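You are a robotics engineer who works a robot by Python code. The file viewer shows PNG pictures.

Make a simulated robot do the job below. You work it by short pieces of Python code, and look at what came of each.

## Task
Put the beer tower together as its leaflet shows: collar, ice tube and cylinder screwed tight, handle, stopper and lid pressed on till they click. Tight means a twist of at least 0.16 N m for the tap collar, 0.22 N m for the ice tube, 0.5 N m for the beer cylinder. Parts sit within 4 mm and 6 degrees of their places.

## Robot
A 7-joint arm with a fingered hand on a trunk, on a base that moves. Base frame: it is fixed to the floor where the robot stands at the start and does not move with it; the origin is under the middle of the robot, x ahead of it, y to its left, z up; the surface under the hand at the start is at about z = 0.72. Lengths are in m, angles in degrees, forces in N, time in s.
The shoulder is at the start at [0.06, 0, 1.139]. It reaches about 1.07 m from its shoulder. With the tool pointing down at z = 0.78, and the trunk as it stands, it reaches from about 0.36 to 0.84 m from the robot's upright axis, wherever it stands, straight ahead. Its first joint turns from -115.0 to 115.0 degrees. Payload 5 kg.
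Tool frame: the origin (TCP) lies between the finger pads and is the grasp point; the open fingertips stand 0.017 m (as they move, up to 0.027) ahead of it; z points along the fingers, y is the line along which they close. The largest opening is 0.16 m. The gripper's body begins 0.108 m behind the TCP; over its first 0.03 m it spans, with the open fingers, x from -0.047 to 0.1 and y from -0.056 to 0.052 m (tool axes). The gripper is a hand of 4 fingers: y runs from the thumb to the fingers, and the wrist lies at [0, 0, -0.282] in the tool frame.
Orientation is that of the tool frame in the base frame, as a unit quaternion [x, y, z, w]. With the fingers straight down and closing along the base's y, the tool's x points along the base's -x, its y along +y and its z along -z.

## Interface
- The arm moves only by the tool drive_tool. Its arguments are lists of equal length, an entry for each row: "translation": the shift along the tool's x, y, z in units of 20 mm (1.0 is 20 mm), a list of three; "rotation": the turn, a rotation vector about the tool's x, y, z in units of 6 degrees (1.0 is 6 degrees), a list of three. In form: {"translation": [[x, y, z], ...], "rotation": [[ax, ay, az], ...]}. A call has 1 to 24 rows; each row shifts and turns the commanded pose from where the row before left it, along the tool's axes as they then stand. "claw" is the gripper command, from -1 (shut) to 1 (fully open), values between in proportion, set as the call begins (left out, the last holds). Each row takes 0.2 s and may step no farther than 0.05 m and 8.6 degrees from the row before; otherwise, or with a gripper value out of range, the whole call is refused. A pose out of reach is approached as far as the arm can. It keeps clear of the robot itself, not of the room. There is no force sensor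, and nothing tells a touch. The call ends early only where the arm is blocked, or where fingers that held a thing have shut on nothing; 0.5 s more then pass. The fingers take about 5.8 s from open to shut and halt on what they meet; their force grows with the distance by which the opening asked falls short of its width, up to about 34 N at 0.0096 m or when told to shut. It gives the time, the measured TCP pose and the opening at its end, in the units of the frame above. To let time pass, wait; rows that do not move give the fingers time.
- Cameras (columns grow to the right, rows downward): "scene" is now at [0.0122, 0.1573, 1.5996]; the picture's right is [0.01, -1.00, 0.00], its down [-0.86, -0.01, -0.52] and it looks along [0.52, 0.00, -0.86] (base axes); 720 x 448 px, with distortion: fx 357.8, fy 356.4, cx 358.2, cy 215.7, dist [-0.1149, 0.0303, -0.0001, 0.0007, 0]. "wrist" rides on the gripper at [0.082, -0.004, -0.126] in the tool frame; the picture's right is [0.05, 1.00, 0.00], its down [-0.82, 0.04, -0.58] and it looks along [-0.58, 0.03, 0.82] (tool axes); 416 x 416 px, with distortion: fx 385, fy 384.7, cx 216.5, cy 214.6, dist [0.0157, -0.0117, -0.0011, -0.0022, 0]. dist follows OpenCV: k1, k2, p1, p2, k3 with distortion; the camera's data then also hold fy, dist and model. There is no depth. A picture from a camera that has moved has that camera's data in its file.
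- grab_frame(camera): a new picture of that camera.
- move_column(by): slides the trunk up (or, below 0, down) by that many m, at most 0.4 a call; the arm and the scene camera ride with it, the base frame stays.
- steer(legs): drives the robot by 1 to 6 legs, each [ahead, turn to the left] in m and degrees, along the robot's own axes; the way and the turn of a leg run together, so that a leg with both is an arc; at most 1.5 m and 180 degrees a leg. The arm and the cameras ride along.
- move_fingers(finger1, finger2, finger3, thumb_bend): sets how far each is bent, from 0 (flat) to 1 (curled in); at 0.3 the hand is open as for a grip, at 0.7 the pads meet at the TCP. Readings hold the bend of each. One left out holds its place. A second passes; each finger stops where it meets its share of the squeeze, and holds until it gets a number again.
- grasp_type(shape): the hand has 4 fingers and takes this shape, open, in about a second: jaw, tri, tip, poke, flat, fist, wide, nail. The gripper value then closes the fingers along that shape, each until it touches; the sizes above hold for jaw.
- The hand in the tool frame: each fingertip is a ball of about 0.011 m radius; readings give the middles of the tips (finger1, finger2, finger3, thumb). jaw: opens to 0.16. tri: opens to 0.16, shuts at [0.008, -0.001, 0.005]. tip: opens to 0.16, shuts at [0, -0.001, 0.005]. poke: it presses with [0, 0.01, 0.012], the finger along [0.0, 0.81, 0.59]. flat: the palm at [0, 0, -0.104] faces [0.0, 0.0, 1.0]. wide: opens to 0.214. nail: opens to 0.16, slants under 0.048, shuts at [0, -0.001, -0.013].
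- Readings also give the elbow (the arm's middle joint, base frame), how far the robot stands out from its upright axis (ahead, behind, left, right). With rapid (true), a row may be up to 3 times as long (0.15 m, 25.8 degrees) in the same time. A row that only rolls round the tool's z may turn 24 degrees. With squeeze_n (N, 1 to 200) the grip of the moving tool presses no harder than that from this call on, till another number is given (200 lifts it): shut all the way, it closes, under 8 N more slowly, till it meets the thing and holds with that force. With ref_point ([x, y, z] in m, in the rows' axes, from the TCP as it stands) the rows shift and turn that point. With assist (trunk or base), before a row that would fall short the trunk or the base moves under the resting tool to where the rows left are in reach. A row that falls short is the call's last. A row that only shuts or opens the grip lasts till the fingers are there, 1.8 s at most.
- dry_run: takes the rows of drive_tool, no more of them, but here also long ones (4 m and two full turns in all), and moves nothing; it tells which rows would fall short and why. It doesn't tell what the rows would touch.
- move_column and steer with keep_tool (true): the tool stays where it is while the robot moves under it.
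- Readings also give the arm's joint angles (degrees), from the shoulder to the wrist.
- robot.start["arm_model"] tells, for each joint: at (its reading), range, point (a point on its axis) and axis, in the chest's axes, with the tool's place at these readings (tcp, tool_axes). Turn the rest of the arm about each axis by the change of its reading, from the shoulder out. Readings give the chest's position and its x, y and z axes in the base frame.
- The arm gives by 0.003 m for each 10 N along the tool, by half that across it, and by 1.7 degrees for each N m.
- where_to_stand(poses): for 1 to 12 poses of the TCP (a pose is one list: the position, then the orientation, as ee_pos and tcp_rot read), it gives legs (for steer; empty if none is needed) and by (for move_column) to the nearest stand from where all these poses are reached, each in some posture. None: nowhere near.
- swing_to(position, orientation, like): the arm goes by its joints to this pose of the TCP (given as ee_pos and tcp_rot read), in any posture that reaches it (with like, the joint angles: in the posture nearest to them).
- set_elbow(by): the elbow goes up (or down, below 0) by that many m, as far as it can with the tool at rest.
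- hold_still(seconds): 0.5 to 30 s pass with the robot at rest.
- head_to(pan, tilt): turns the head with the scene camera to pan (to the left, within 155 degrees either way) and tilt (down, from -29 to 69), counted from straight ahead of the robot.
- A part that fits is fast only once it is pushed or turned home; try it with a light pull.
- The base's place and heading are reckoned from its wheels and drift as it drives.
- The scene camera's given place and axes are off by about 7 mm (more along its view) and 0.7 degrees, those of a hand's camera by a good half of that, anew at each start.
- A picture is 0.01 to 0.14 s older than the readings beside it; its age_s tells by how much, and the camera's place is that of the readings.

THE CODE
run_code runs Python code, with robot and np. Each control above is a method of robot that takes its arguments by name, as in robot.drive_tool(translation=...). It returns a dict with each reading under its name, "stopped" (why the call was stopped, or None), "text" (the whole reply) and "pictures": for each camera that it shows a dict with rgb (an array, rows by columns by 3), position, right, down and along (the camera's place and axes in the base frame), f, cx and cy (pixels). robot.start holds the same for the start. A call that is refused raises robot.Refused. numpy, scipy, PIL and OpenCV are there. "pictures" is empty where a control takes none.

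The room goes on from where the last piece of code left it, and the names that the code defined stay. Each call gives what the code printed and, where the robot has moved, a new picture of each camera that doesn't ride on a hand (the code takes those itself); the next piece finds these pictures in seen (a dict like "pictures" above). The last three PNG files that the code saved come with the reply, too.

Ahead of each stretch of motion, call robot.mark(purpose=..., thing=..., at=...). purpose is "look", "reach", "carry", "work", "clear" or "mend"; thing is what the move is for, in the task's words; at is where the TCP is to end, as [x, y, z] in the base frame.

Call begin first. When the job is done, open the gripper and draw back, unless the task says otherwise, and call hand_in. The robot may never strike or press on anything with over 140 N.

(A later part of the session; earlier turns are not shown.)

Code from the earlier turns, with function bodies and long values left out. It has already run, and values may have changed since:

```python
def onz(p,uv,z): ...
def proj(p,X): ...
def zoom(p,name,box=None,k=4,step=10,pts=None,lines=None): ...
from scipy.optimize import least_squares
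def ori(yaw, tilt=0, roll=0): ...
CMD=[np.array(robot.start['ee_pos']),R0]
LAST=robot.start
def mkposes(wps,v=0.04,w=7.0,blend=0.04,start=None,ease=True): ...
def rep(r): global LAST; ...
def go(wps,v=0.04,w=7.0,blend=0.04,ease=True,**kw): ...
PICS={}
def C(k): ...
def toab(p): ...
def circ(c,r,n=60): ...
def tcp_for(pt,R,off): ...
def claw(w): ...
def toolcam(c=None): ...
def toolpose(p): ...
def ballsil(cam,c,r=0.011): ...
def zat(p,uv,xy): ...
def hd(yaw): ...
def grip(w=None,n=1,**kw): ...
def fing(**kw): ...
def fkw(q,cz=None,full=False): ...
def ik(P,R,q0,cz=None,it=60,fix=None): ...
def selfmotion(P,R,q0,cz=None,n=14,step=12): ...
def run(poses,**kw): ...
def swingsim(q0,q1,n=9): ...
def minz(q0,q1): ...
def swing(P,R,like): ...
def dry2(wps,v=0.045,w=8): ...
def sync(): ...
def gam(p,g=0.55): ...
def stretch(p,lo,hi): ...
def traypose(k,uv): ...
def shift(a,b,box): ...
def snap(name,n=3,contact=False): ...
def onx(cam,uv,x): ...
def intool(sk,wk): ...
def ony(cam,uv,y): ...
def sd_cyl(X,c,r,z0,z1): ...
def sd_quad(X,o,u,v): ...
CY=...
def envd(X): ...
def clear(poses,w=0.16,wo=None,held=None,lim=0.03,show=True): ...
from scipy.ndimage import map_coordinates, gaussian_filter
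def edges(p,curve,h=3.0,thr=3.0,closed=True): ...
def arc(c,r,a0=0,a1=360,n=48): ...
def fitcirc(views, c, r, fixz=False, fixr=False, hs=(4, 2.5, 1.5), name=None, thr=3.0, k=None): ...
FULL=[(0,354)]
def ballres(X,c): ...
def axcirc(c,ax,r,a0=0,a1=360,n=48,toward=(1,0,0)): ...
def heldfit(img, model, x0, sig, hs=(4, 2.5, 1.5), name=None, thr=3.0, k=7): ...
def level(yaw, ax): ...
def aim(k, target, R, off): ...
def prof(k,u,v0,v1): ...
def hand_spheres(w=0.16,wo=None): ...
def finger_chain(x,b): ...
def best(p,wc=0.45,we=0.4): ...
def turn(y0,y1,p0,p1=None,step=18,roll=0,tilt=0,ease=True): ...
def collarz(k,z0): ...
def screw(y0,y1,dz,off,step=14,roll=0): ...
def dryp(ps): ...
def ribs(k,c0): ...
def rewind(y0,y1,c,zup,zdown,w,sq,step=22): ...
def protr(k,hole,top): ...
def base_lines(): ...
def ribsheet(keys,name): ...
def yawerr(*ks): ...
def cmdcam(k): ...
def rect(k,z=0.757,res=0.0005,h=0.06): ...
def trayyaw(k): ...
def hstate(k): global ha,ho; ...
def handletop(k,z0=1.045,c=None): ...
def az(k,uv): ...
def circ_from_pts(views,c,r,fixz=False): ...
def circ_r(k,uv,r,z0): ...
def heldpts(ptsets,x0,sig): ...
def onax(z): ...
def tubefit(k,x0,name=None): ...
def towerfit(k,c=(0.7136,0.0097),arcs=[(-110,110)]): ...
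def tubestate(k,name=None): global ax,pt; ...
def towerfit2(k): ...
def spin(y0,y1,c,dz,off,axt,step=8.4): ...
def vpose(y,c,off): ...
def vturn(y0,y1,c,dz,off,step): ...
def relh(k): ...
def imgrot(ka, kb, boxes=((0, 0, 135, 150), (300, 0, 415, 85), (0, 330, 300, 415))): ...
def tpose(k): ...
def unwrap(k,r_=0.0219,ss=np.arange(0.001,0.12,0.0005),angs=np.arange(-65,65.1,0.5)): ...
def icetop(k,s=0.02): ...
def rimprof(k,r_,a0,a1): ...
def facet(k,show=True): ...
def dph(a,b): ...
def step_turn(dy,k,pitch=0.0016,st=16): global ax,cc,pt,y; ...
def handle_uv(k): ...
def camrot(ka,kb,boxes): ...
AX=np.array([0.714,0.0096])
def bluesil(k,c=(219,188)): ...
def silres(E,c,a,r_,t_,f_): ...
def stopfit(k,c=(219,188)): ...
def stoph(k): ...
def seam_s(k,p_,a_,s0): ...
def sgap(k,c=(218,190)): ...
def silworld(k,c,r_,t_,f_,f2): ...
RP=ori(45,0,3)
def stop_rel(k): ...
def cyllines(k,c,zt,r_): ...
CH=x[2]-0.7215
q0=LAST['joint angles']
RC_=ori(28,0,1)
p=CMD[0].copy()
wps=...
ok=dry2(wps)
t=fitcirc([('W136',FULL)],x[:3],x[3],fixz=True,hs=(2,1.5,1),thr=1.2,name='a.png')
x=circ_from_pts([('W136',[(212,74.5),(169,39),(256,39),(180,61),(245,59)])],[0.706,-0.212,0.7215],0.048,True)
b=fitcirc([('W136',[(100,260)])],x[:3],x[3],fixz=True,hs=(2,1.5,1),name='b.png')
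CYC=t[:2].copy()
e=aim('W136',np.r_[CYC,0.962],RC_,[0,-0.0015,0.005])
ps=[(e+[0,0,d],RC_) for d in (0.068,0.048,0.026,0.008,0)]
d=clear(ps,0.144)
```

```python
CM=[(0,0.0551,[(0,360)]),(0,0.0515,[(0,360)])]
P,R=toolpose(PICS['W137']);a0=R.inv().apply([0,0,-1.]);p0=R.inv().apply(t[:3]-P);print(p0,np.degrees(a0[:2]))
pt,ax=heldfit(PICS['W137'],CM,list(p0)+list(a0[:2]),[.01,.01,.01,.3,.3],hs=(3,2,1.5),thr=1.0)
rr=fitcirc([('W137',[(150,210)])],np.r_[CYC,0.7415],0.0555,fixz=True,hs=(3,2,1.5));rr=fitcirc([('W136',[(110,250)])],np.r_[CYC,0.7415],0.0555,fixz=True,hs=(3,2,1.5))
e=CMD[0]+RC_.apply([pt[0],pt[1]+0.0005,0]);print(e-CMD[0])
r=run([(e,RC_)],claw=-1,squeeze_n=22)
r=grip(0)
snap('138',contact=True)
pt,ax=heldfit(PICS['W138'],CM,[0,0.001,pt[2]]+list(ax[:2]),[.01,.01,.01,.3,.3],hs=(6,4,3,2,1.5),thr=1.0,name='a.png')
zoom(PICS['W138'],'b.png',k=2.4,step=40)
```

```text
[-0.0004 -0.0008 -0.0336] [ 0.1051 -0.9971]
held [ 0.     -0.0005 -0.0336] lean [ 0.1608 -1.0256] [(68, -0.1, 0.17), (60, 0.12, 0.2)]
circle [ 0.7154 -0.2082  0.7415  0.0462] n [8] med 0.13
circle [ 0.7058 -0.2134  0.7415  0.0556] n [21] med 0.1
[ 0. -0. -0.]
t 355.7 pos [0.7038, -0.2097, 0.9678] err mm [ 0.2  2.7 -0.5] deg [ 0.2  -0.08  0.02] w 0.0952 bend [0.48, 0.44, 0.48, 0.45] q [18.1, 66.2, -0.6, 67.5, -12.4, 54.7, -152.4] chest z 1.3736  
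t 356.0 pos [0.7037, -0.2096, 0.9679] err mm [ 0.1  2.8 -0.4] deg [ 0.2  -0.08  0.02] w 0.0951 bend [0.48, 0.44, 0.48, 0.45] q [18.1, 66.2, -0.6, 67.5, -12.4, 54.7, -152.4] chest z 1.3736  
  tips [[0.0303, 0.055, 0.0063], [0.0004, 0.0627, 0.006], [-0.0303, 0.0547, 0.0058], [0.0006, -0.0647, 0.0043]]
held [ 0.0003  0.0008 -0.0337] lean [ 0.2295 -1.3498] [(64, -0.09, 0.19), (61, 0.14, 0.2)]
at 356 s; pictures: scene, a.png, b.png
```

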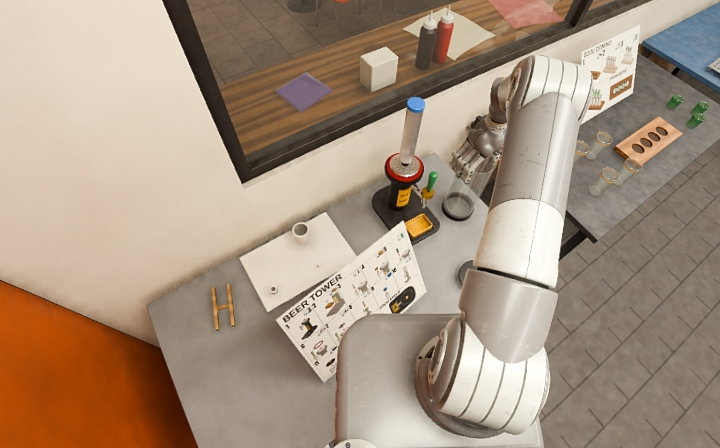

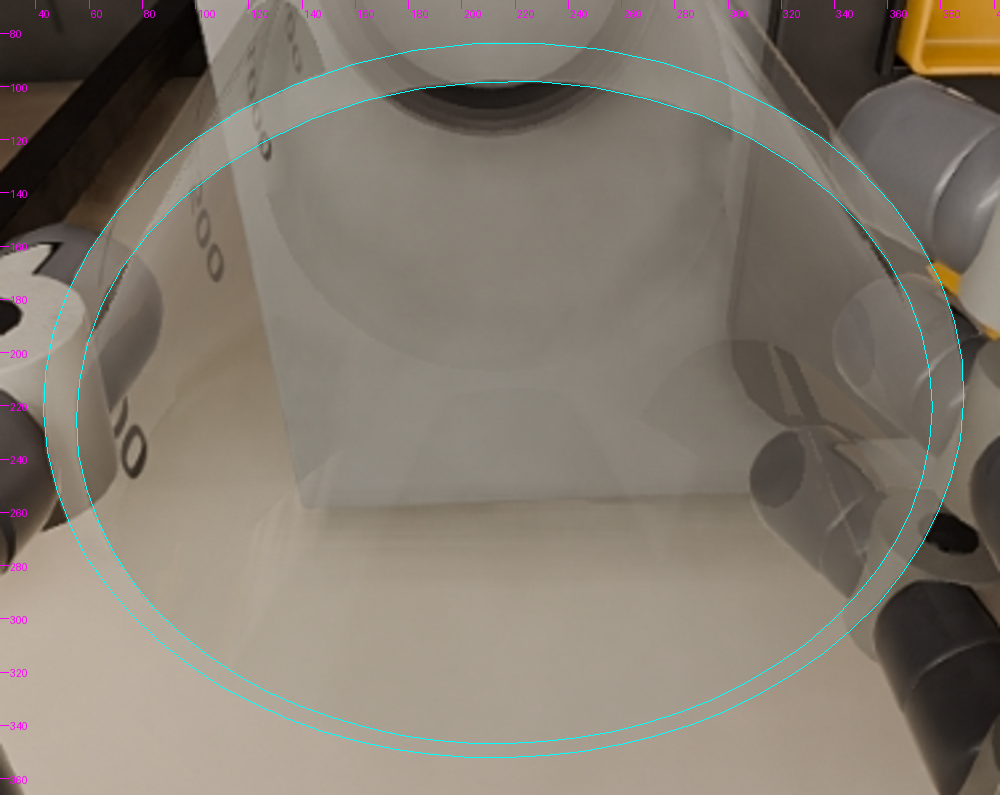

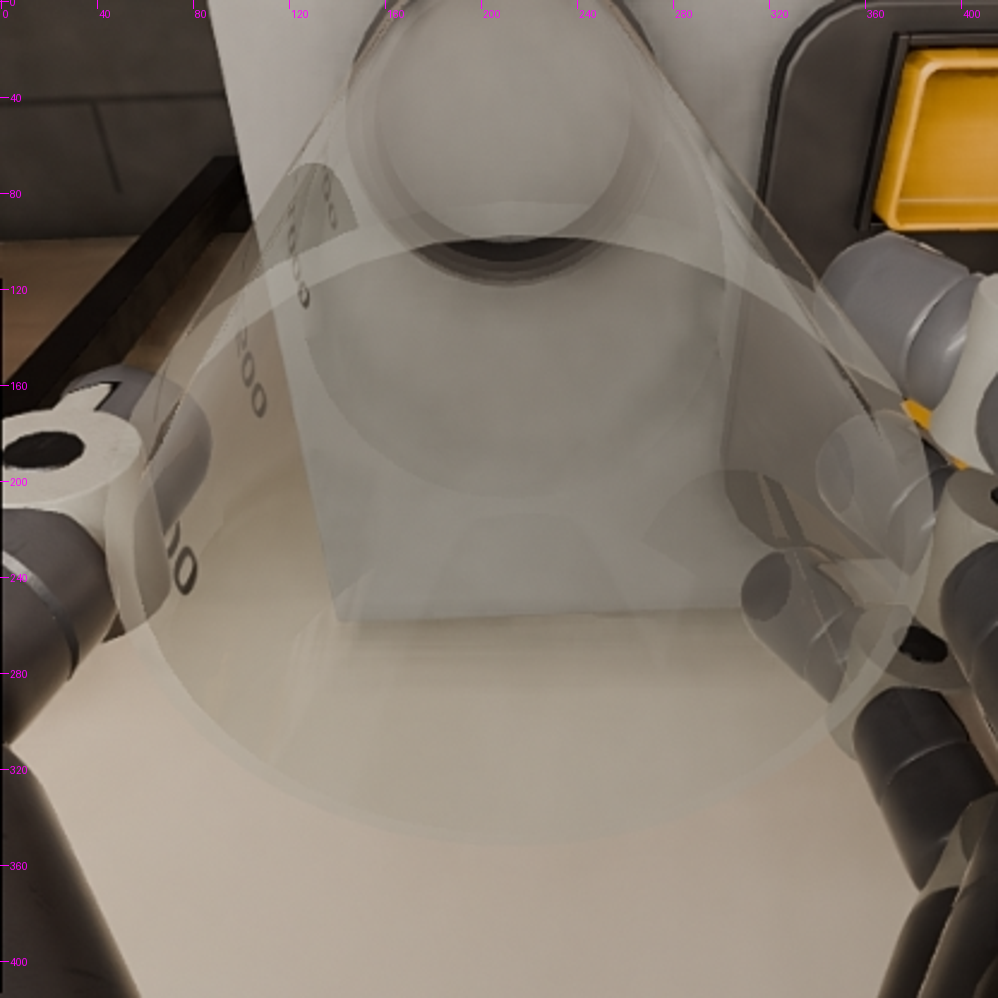

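```python
robot.mark(purpose='carry',thing='beer cylinder',at=[AX[0],AX[1],1.2])
e=CMD[0].copy()
r=run([(e+[0,0,d],RC_) for d in (0.004,0.015,0.03)]);print(LAST['fingertips'])
snap('139')
CM3=CM+[(0.28,0.0476,[(75,150),(210,285)])]
def cylstate(k,name=None,model=None,hs=(4,3,2,1.5)):
    global pt,ax
    pt,ax=heldfit(PICS[k],CM,list(pt)+list(ax[:2]),[.01,.01,.01,.3,.3],hs=hs,thr=1.0)
    if model is not None: pt,ax=heldfit(PICS[k],model,list(pt)+list(ax[:2]),[.01,.01,.01,.3,.3],hs=(2,1.5,1),thr=1.0,name=name)
    P,R=toolpose(PICS[k]);print(' bottom',P+R.apply(pt+ax*0.28),'top',P+R.apply(pt),'lean',np.degrees(R.apply(ax)[:2]))
cylstate('W139','a.png',CM3)
RL=level(24,ax);off=pt+ax*0.28
A1=aim('W139',np.r_[CYC+[-0.02,0.03],1.15],RL,off);A2=aim('W139',np.r_[0.695,-0.115,1.232],RL,off);A3=aim('W139',np.r_[AX,1.232],RL,off)
wps=[(CMD[0]+[0,0,0.2],RL),(A1,RL),(A2,RL),(A3,RL)]
ok=dry2(wps);ps=mkposes(wps,0.035,6,0.025);print(len(ps))
CY.pop('cylinder',None)
ring=[np.r_[pt+ax*s+0.053*np.array([np.cos(a),np.sin(a),0]),0.005] for s in (0.275,0.26,0.2,0.1) for a in np.arange(0,6.28,0.15)]
d=clear(mkposes(wps,0.008,6,0.025),0.11,held=ring,lim=0.06)
```

```text
t 357.1 pos [0.705, -0.2121, 0.9974] err mm [ 1.4  0.3 -0.9] deg [ 0.12 -0.22  0.01] w 0.0951 bend [0.48, 0.44, 0.48, 0.45] q [18.2, 62.9, -0.6, 69.2, -13.2, 56.5, -152.8] chest z 1.3736  
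[[0.0303, 0.055, 0.0063], [0.0004, 0.0627, 0.006], [-0.0303, 0.0547, 0.0058], [0.0006, -0.0647, 0.0043]]
held [ 0.0003  0.0008 -0.0335] lean [ 0.2593 -1.4931] [(67, -0.02, 0.19), (60, 0.03, 0.14)]
held [ 0.0003  0.0008 -0.0335] lean [ 0.1848 -1.4796] [(58, -0.02, 0.16), (54, -0.02, 0.16), (30, 0.05, 0.07)]
 bottom [ 0.7055 -0.2139  0.752 ] top [ 0.7038 -0.2117  1.032 ] lean [ 0.3529 -0.4476]
15 rows: every row is in reach
fingertips at the last pose, as now bent (base frame): [[0.661, 0.047, 1.473], [0.685, 0.067, 1.473], [0.716, 0.072, 1.473], [0.738, -0.05, 1.472]]
20
clear: {'table': (32, 0, [-2, -59, 241]), 'tube': (26, 75, [-47, 16, 241])}
at 357 s; pictures: scene, a.png
```

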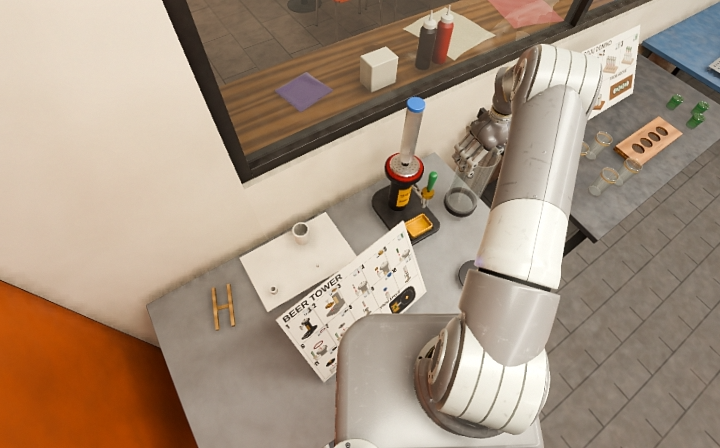

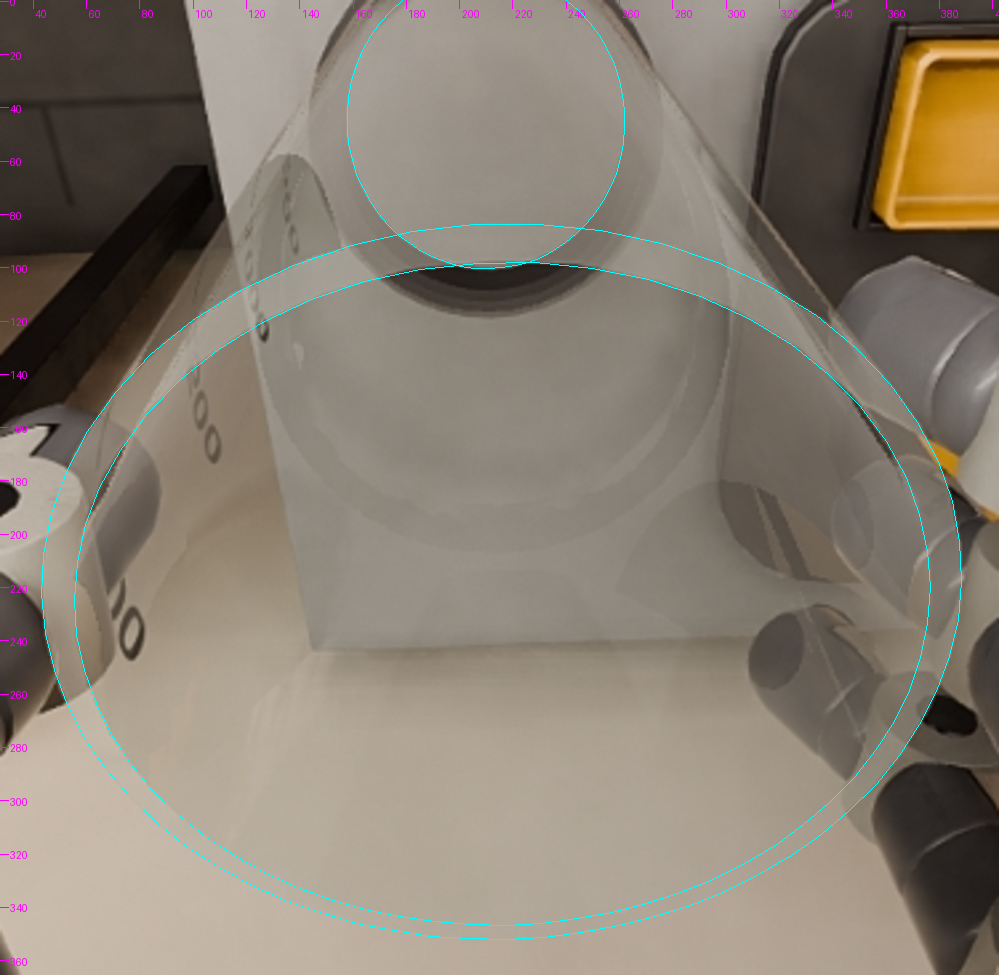

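```python
robot.mark(purpose='look',thing='room above the beer tower',at=CMD[0].tolist())
r=robot.head_to(pan=0,tilt=29);rep(r)
snap('140')
zoom(PICS['S140'],'a.png',k=2,step=40,pts=proj(C('S140'),np.array([[AX[0],AX[1],1.83],[0.69,-0.18,1.75],[AX[0],AX[1],1.207]])))
```

```text
t 358.4 pos [0.7052, -0.2122, 0.9972] err mm [ 1.6  0.2 -1.1] deg [ 0.09 -0.11  0.02] w 0.0951 bend [0.48, 0.44, 0.48, 0.45] q [18.2, 62.9, -0.6, 69.1, -13.2, 56.6, -152.8] chest z 1.3736
at 358 s; pictures: scene, a.png
```

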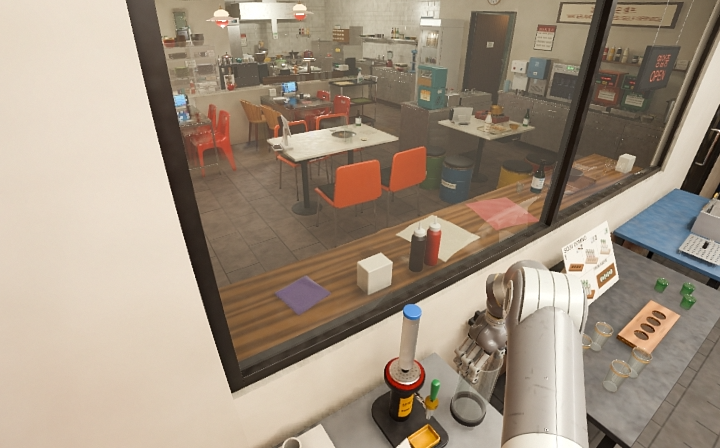

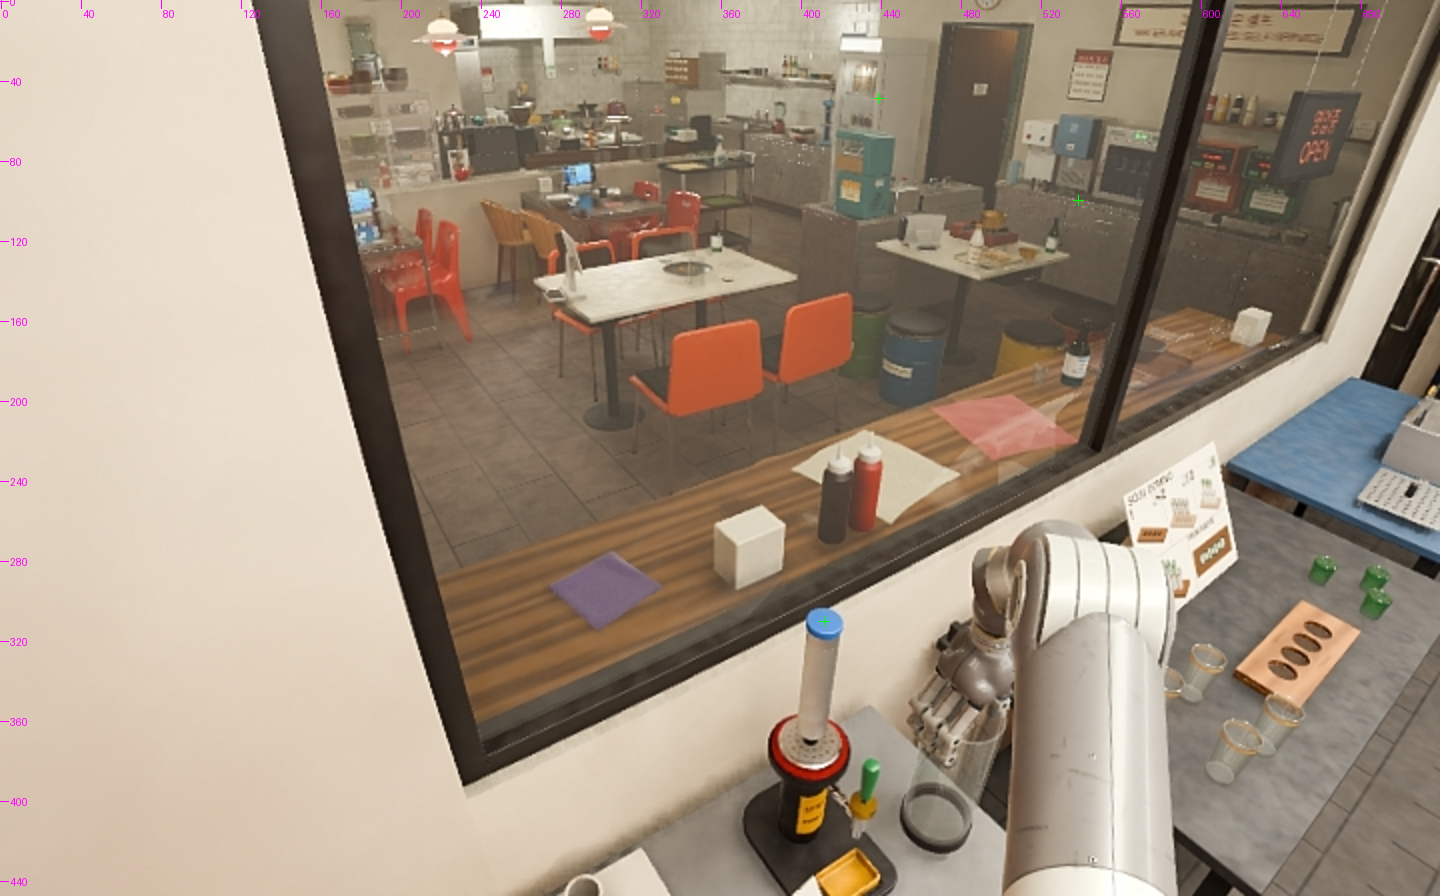

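```python
robot.mark(purpose='carry',thing='beer cylinder',at=[AX[0],AX[1],1.2])
r=go(wps[:3],v=0.035,w=6,blend=0.04);print(LAST['fingertips'])
snap('141');cylstate('W141')
P,R=toolpose(PICS['W141'])
zoom(PICS['S141'],'a.png',box=(360,150,560,400),k=4,step=20,lines=[proj(C('S141'),arc(P+R.apply(pt+ax*0.28),0.058))])
zoom(PICS['W141'],'b.png',k=2.4,step=40)
```

```text
t 362.3 pos [0.6909, -0.1147, 1.478] err mm [-2.5  1.  -0.3] deg [-0.06 -0.26  0.23] w 0.0953 bend [0.48, 0.44, 0.48, 0.45] q [9.3, 36.1, -3.5, 45.3, -39.1, 122.8, -168.3] chest z 1.3738  
[[0.0303, 0.055, 0.0063], [0.0004, 0.0627, 0.006], [-0.0303, 0.0547, 0.0058], [0.0006, -0.0647, 0.0043]]
held [ 0.0003  0.0008 -0.0335] lean [ 0.3165 -1.4999] [(66, -0.06, 0.14), (62, 0.06, 0.17)]
 bottom [ 0.692  -0.1159  1.2324] top [ 0.6908 -0.1156  1.5124] lean [ 0.234 -0.075]
at 362 s; pictures: scene, a.png, b.png
```

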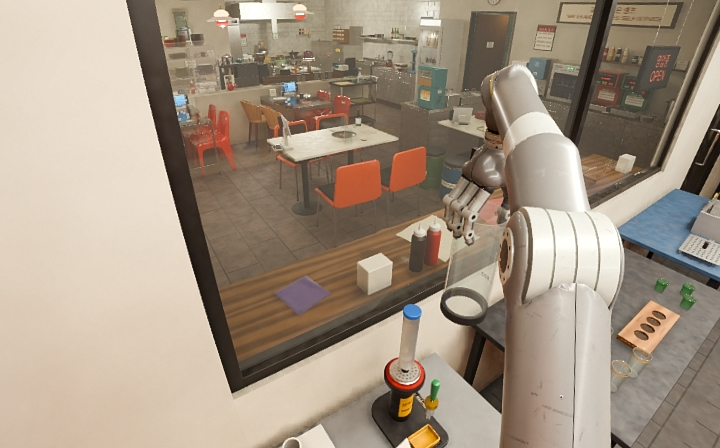

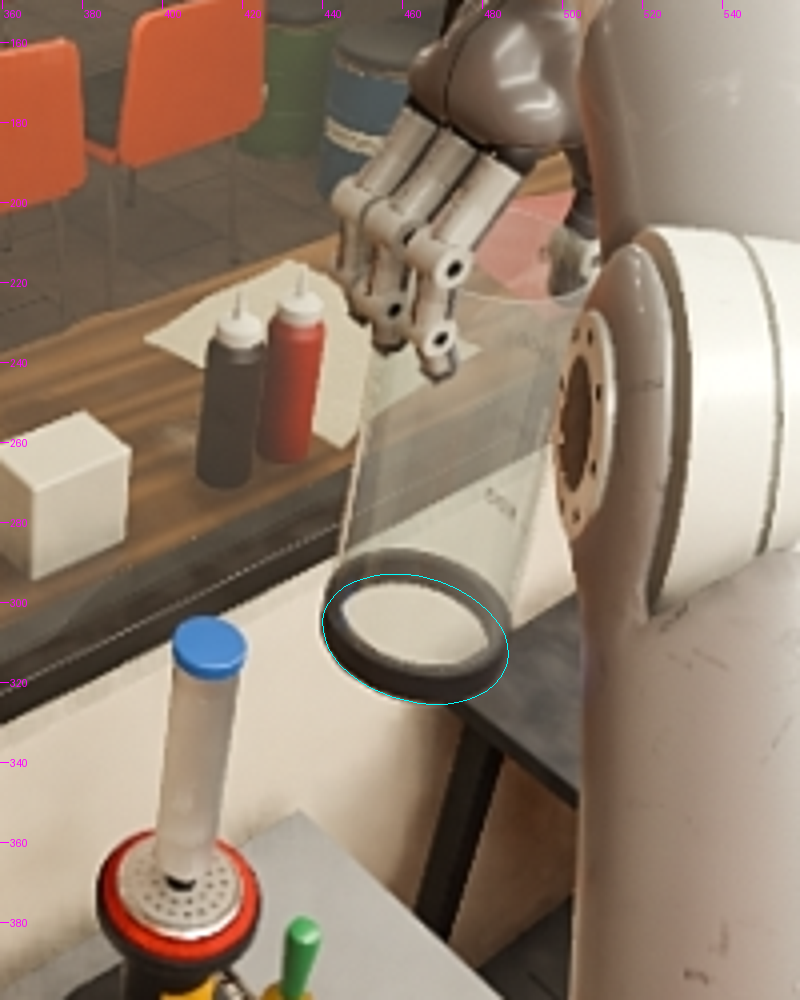

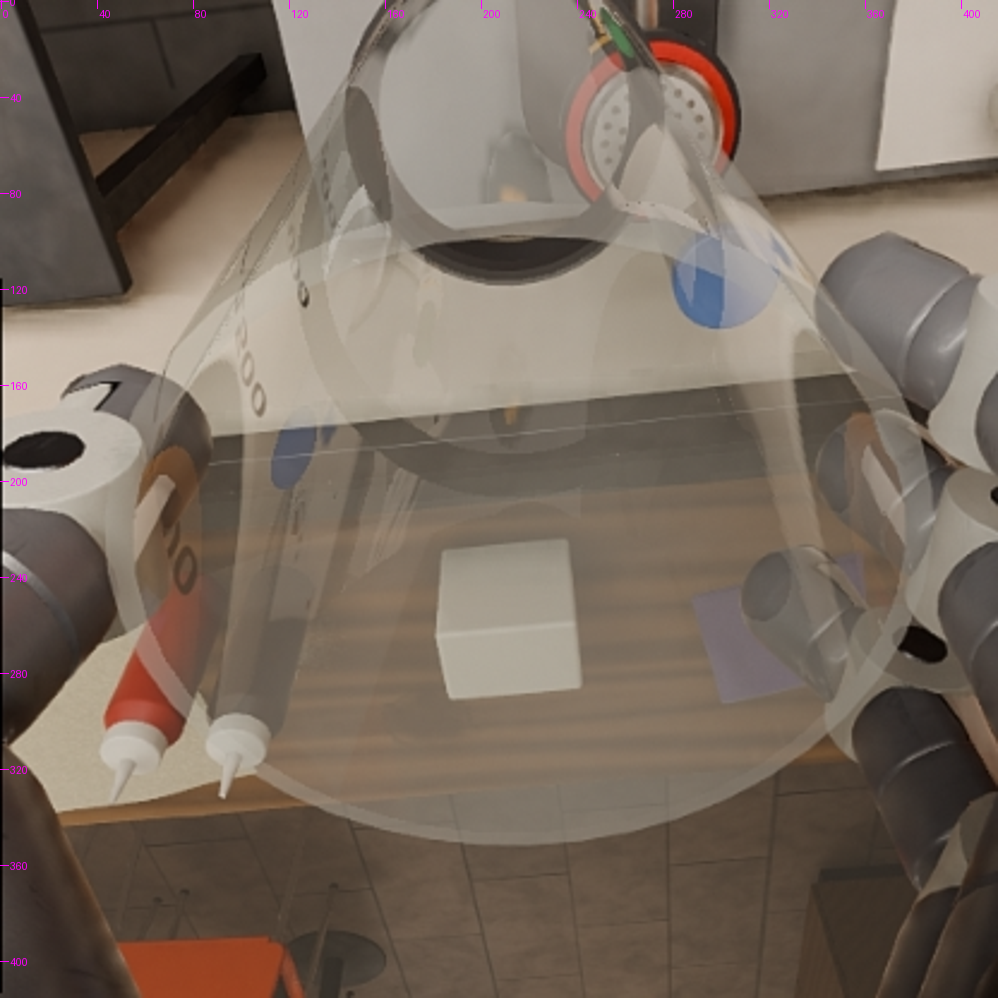

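```python
axc=np.array([0.0035,-0.026,1]);axc/=np.linalg.norm(axc);off=pt+axc*0.28
R24=level(24,axc);R50=level(50,axc)
B1=tcp_for(np.r_[AX+[0.001,0],1.230],R24,off);B2=tcp_for(np.r_[AX,0.974],R50,off)
s1=mkposes([(B1,R24)],0.025,6);s2=mkposes([(B2,R50)],0.028,6,start=[B1,R24]);ps=s1+s2
d=clear(ps,0.11,held=ring,lim=0.05)
if dryp(ps):
    r=run(ps);snap('142');cylstate('W142')
    P,R=toolpose(PICS['W142'])
    zoom(PICS['W142'],'b.png',box=(130,0,290,130),k=6,step=20,lines=[proj(C('W142'),arc(np.r_[AX,0.963],0.0401))])
    zoom(PICS['S142'],'a.png',box=(370,330,450,410),k=10,step=10,lines=[proj(C('S142'),arc(P+R.apply(pt+ax*0.28),0.058))])
    zoom(PICS['W142'],'c.png',k=2.4,step=40)
```

```text
clear: {'head': (28, 17, [6, -59, 241]), 'boss': (13, 17, [6, -59, 241]), 'stud': (42, 16, [54, -6, 241]), 'collar': (47, 17, [52, 9, 241]), 'handle': (50, 17, [52, 10, 226]), 'hub': (35, 17, [21, -55, 241]), 'tube': (23, 8, [49, 17, 241])}
18 every row is in reach
t 366.2 pos [0.714, 0.011, 1.2193] err mm [-0.2  1.  -1.2] deg [-0.06 -0.02  0.16] w 0.0953 bend [0.48, 0.44, 0.48, 0.45] q [2.5, 41.7, 4.8, 74.1, -24.1, 77.0, -159.6] chest z 1.3738  
held [ 0.0003  0.0008 -0.0335] lean [ 0.301  -1.4937] [(66, -0.06, 0.17), (58, 0.07, 0.19)]
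 bottom [0.7135 0.0092 0.9725] top [0.7139 0.0099 1.2525] lean [-0.069  -0.1357]
at 366 s; pictures: scene, b.png, a.png, c.png
```

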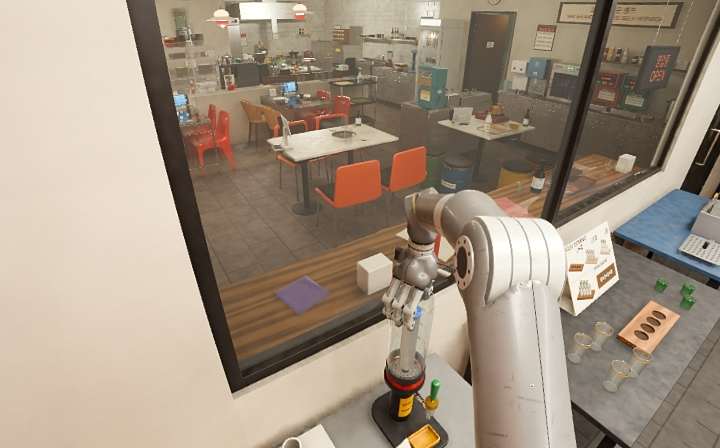

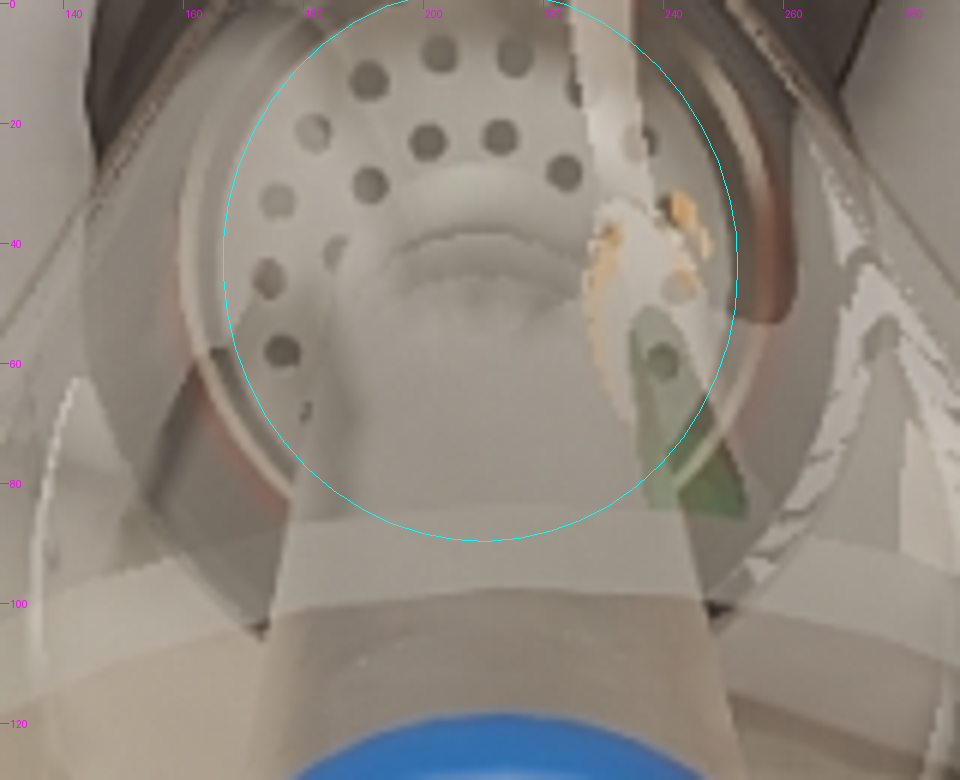

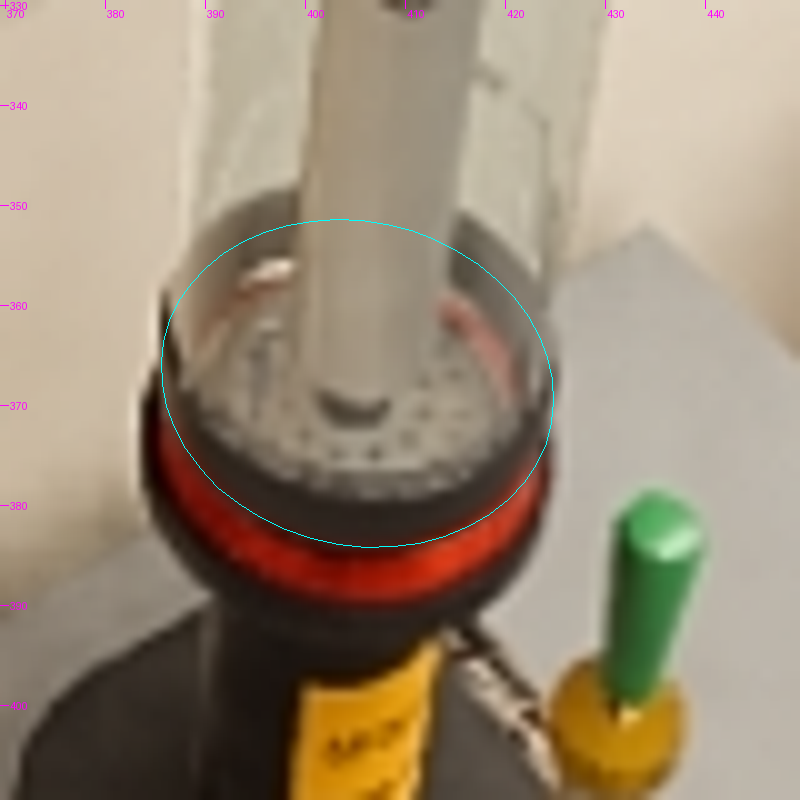

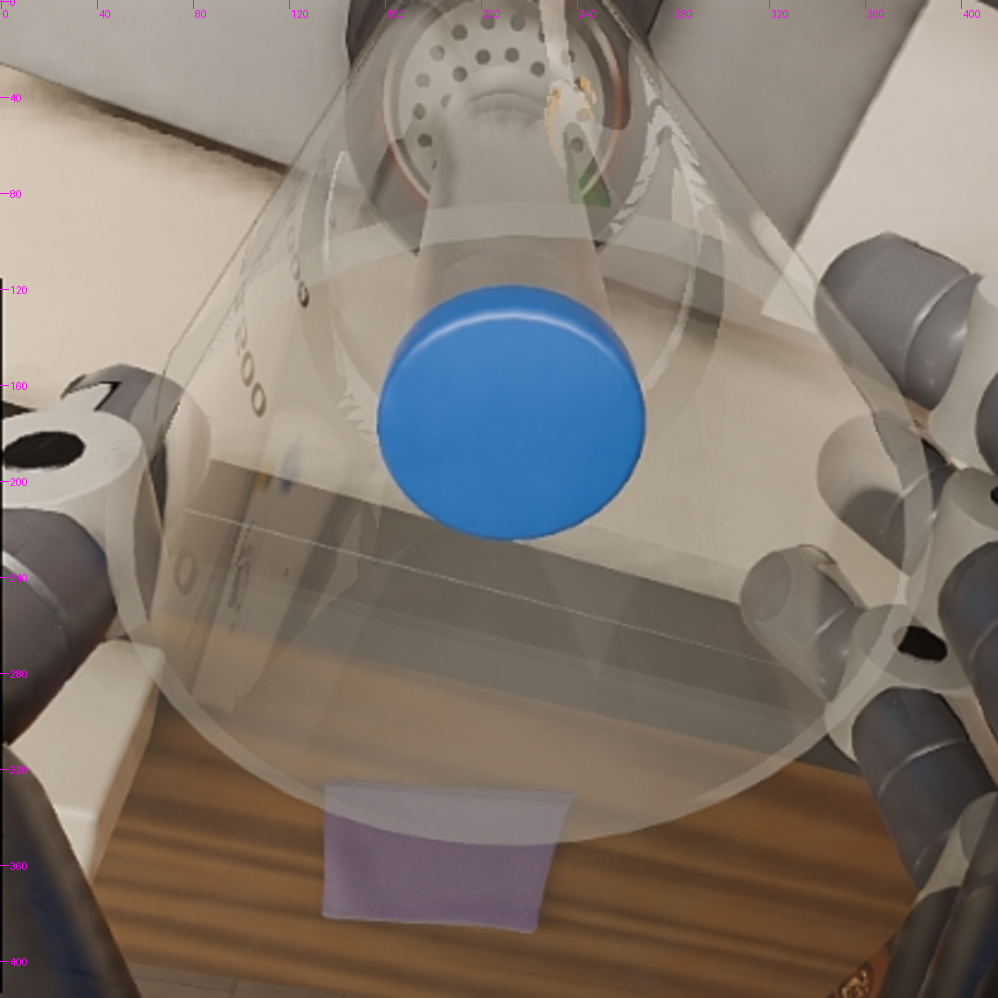

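```python
def holes(k,uvs):
    g=PICS[k]['rgb'].astype(float).mean(2);b=gaussian_filter(g,4)-gaussian_filter(g,1.8);out=[]
    for u,v in uvs:
        u0,v0=int(round(u)),int(round(v));w=b[v0-2:v0+3,u0-2:u0+3];j=np.unravel_index(w.argmax(),w.shape);v0+=j[0]-2;u0+=j[1]-2
        f=lambda a,b_,c:0.5*(a-c)/(a-2*b_+c)
        out.append((u0+f(*b[v0,u0-1:u0+2]),v0+f(*b[v0-1:v0+2,u0])))
    return onz(C(k),np.array(out),0.963)[:,:2]
def holefit(k,outer,inner):
    Xo,Xi=holes(k,outer),holes(k,inner)
    def f(x):
        r=[]
        for X,n,rr,ph in ((Xo,18,x[2],x[4]),(Xi,12,x[3],x[5])):
            a=np.arctan2(*(X-x[:2]).T[::-1]);a=ph+np.round((a-ph)/(2*np.pi/n))*2*np.pi/n;r+=list((X-x[:2]-rr*np.c_[np.cos(a),np.sin(a)]).ravel())
        return np.array(r)*1000
    s=least_squares(f,np.r_[AX,0.033,0.021,np.arctan2(*(Xo[0]-AX)[::-1]),np.arctan2(*(Xi[0]-AX)[::-1])],x_scale=[.001]*4+[.03]*2);print(s.x,np.std(s.fun));return s.x
hx=holefit('W142',[(203,8.5),(215,9),(191,13),(182,21.5),(176,33),(174,46),(176.5,58),(240,59.5)],[(200.7,23),(213,22.3),(191,30),(223.7,28.3)])
hx2=holefit('W125',[(213,29.5),(228,28.5),(242.5,33),(254,43),(198.5,36),(188.5,47.5),(182,61.5),(181,77),(262,56),(264.5,71)],[(211.5,47.5),(226,45),(240,50.5),(200,57)])
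P,R=toolpose(PICS['W142']);print(P+R.apply(pt+axc*0.28))
p_,a_=stopfit('W142',(213,172))
```

```text
[ 0.7147  0.009   0.0319  0.0209 -2.0663 -1.8927] 0.2537711274592391
[ 0.7145  0.0092  0.032   0.0209 -2.0677 -1.8962] 0.10194211914557537
[0.7138 0.0096 0.9725]
W142 [-0.0001 -0.0012  0.0128] [-0.1123 -1.1195] 0.12 120 world top [0.7149 0.0098 1.2062] lean [-0.0915  0.4214]
at 366 s; pictures: none, as the robot has not moved
```

```python
e=CMD[0]+[0.0005,0,0]
r=run([(e+[0,0,-d],R50) for d in (0.004,0.009,0.013,0.016)])
snap('143',contact=True);cylstate('W143')
def cyl_over_stop(k,c):
    p_,a_=stopfit(k,c);P,R=toolpose(PICS[k]);d=R.apply(pt-p_);print('  rim over stopper top',d,'=> bottom z',1.2063+d[2]-0.28)
cyl_over_stop('W143',(214,192))
zoom(PICS['W143'],'b.png',box=(130,0,290,260),k=4,step=20,lines=[proj(C('W143'),arc(np.r_[AX,0.963],0.0401))])
zoom(PICS['S143'],'a.png',box=(370,330,450,410),k=10,step=10)
```

```text
t 367.2 pos [0.7141, 0.0103, 1.2061] err mm [-0.6  0.3  1.6] deg [-0.01 -0.12  0.16] w 0.0952 bend [0.48, 0.44, 0.48, 0.45] q [2.7, 42.7, 5.0, 74.5, -23.7, 75.3, -159.0] chest z 1.3738  
held [ 0.0004  0.0007 -0.0336] lean [ 0.1836 -1.4226] [(67, -0.08, 0.14), (56, 0.09, 0.16)]
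 bottom [0.7144 0.0087 0.959 ] top [0.7148 0.0086 1.239 ] lean [-0.0701  0.0214]
W143 [-0.0006 -0.     -0.0007] [ 0.1171 -1.1703] 0.1 120 world top [0.7154 0.0095 1.2061] lean [-0.2214  0.2341]
  rim over stopper top [-0.0006 -0.0009  0.0329] => bottom z 0.9591805380149405
at 367 s; pictures: scene, b.png, a.png
```

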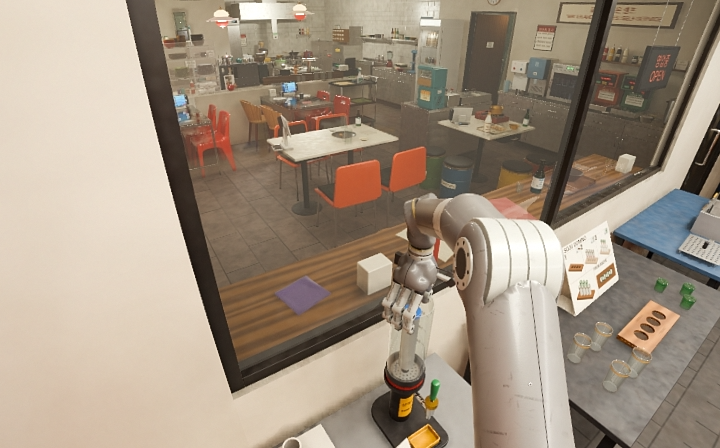

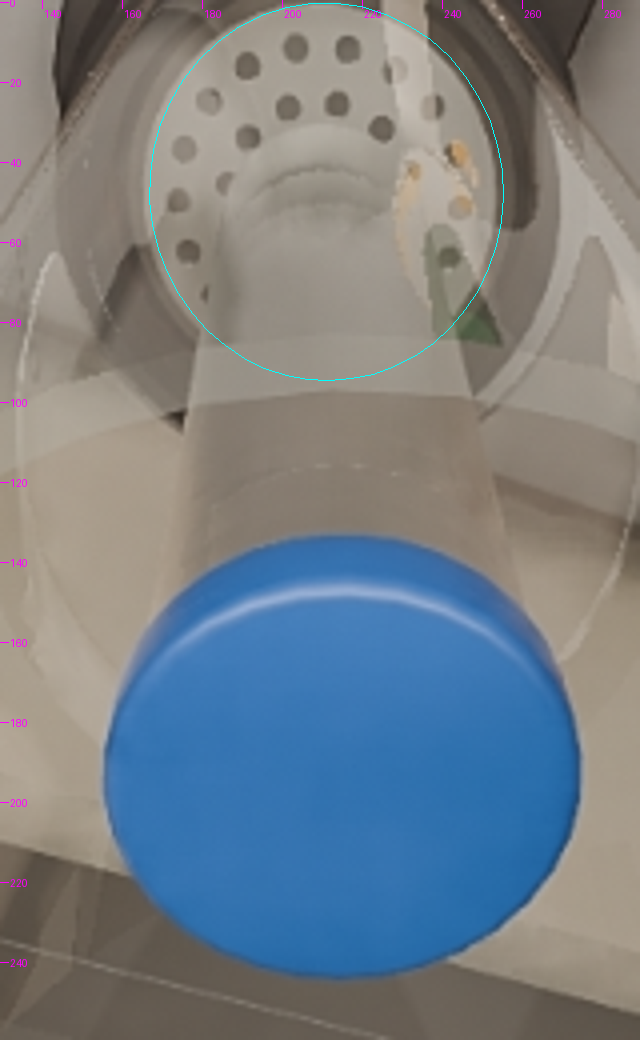

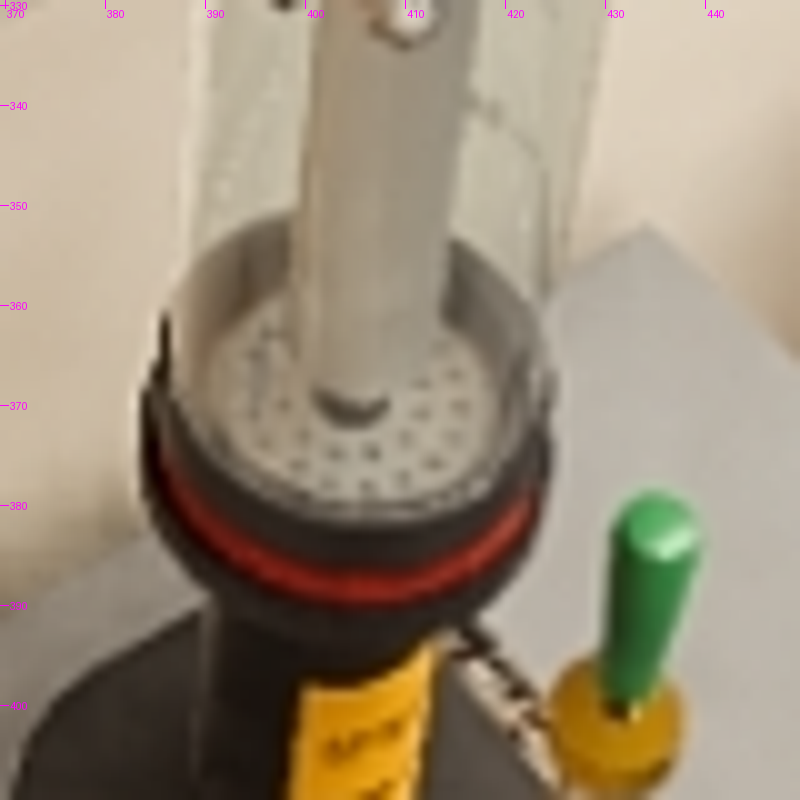

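```python
offp=pt+ax*0.039;cc=CMD[0]+CMD[1].apply(offp)
ps=spin(50,-140,cc,-0.0008,offp,axc);print(len(ps))
d=clear(spin(50,-320,cc,0,offp,axc),0.135,lim=0.06)
robot.mark(purpose='work',thing='beer cylinder',at=[AX[0],AX[1],1.197])
if dryp(ps):
    r=run(ps);cc=cc+[0,0,-0.0008]
    snap('144',contact=True);cylstate('W144');cyl_over_stop('W144',(214,194))
    zoom(PICS['W144'],'b.png',k=2.4,step=40,lines=[proj(C('W144'),arc([0.6125,-0.0535,1.046],0.012))])
```

```text
24
clear: {'wall': (45, 23, [85, -4, -133]), 'tube': (41, 18, [0, -80, -10])}
24 every row is in reach
t 372.4 pos [0.715, 0.009, 1.2016] err mm [ 0.8 -0.1 -2.1] deg [ 0.13 -0.09  0.24] w 0.0947 bend [0.48, 0.44, 0.48, 0.46] q [-26.2, 47.8, -41.1, 77.3, 9.4, 77.1, 10.3] chest z 1.3732  
held [ 0.0005  0.0009 -0.0335] lean [ 0.0976 -1.4205] [(69, -0.07, 0.23), (62, 0.11, 0.16)]
 bottom [0.7151 0.0088 0.9559] top [0.7153 0.009  1.2359] lean [-0.0288 -0.0497]
W144 [-0.0004  0.0002 -0.0031] [ 0.1612 -0.8843] 0.13 120 world top [0.7146 0.0083 1.2056] lean [ 0.366  -0.4181]
  rim over stopper top [0.0007 0.0007 0.0304] => bottom z 0.9566576389239838
at 372 s; pictures: scene, b.png
```

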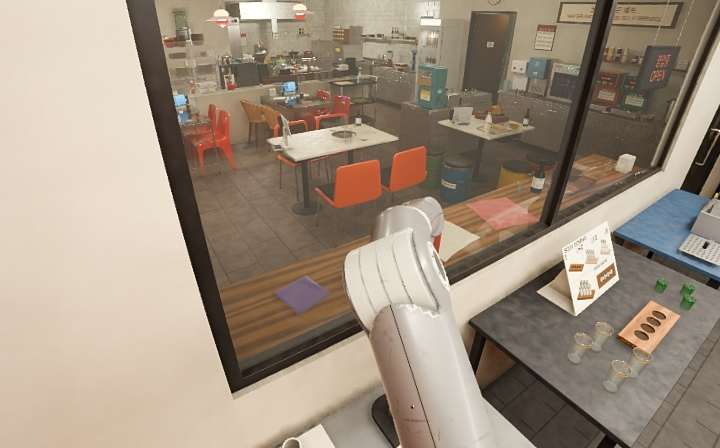

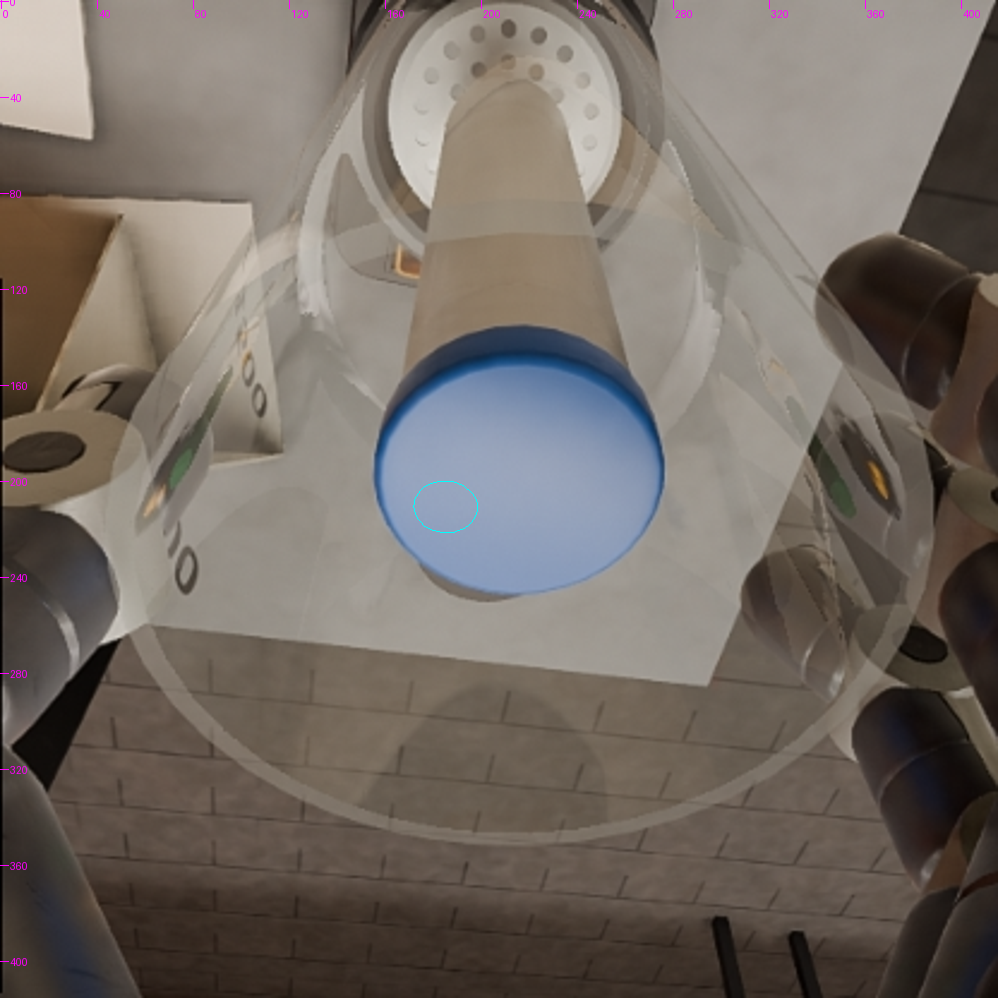

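```python
ps=spin(-140,-325,cc,-0.0024,offp,axc);print(len(ps))
def handle2(k):
    im=PICS[k]['rgb'].astype(float);m=np.clip(im[...,1]-np.maximum(im[...,0],im[...,2])-15,0,30);mm=np.zeros_like(m);mm[365:415,400:460]=m[365:415,400:460]
    v,u=np.mgrid[:448,:720];return np.round([(mm*u).sum()/max(mm.sum(),1),(mm*v).sum()/max(mm.sum(),1),mm.sum()],2)
if dryp(ps):
    r=run(ps);cc=cc+[0,0,-0.0024]
    snap('145',contact=True);cylstate('W145');cyl_over_stop('W145',(215,198));print(handle2('S143'),handle2('S145'))
    zoom(PICS['W145'],'b.png',k=2.4,step=40)
```

```text
23
23 every row is in reach
t 377.5 pos [0.7149, 0.0091, 1.2021] err mm [ 0.1 -0.8  0.8] deg [-0.02  0.09  0.02] w 0.0945 bend [0.48, 0.44, 0.48, 0.45] q [-38.6, 72.7, -83.2, 75.3, 37.4, 108.6, 164.7] chest z 1.3735  
held [ 0.0005  0.0006 -0.0334] lean [ 0.2253 -1.5006] [(62, -0.09, 0.18), (63, 0.14, 0.22)]
 bottom [0.7147 0.0084 0.9558] top [0.7143 0.0085 1.2358] lean [ 0.0761 -0.0221]
W145 [-0.0005 -0.     -0.0049] [ 0.2556 -1.6915] 0.12 120 world top [0.7152 0.0092 1.2073] lean [ 0.1611 -0.1952]
  rim over stopper top [-0.0008 -0.0007  0.0285] => bottom z 0.9548443163563813
[ 434.88  387.62 3389.  ] [ 434.67  388.   3676.  ]
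at 377 s; pictures: scene, b.png
```

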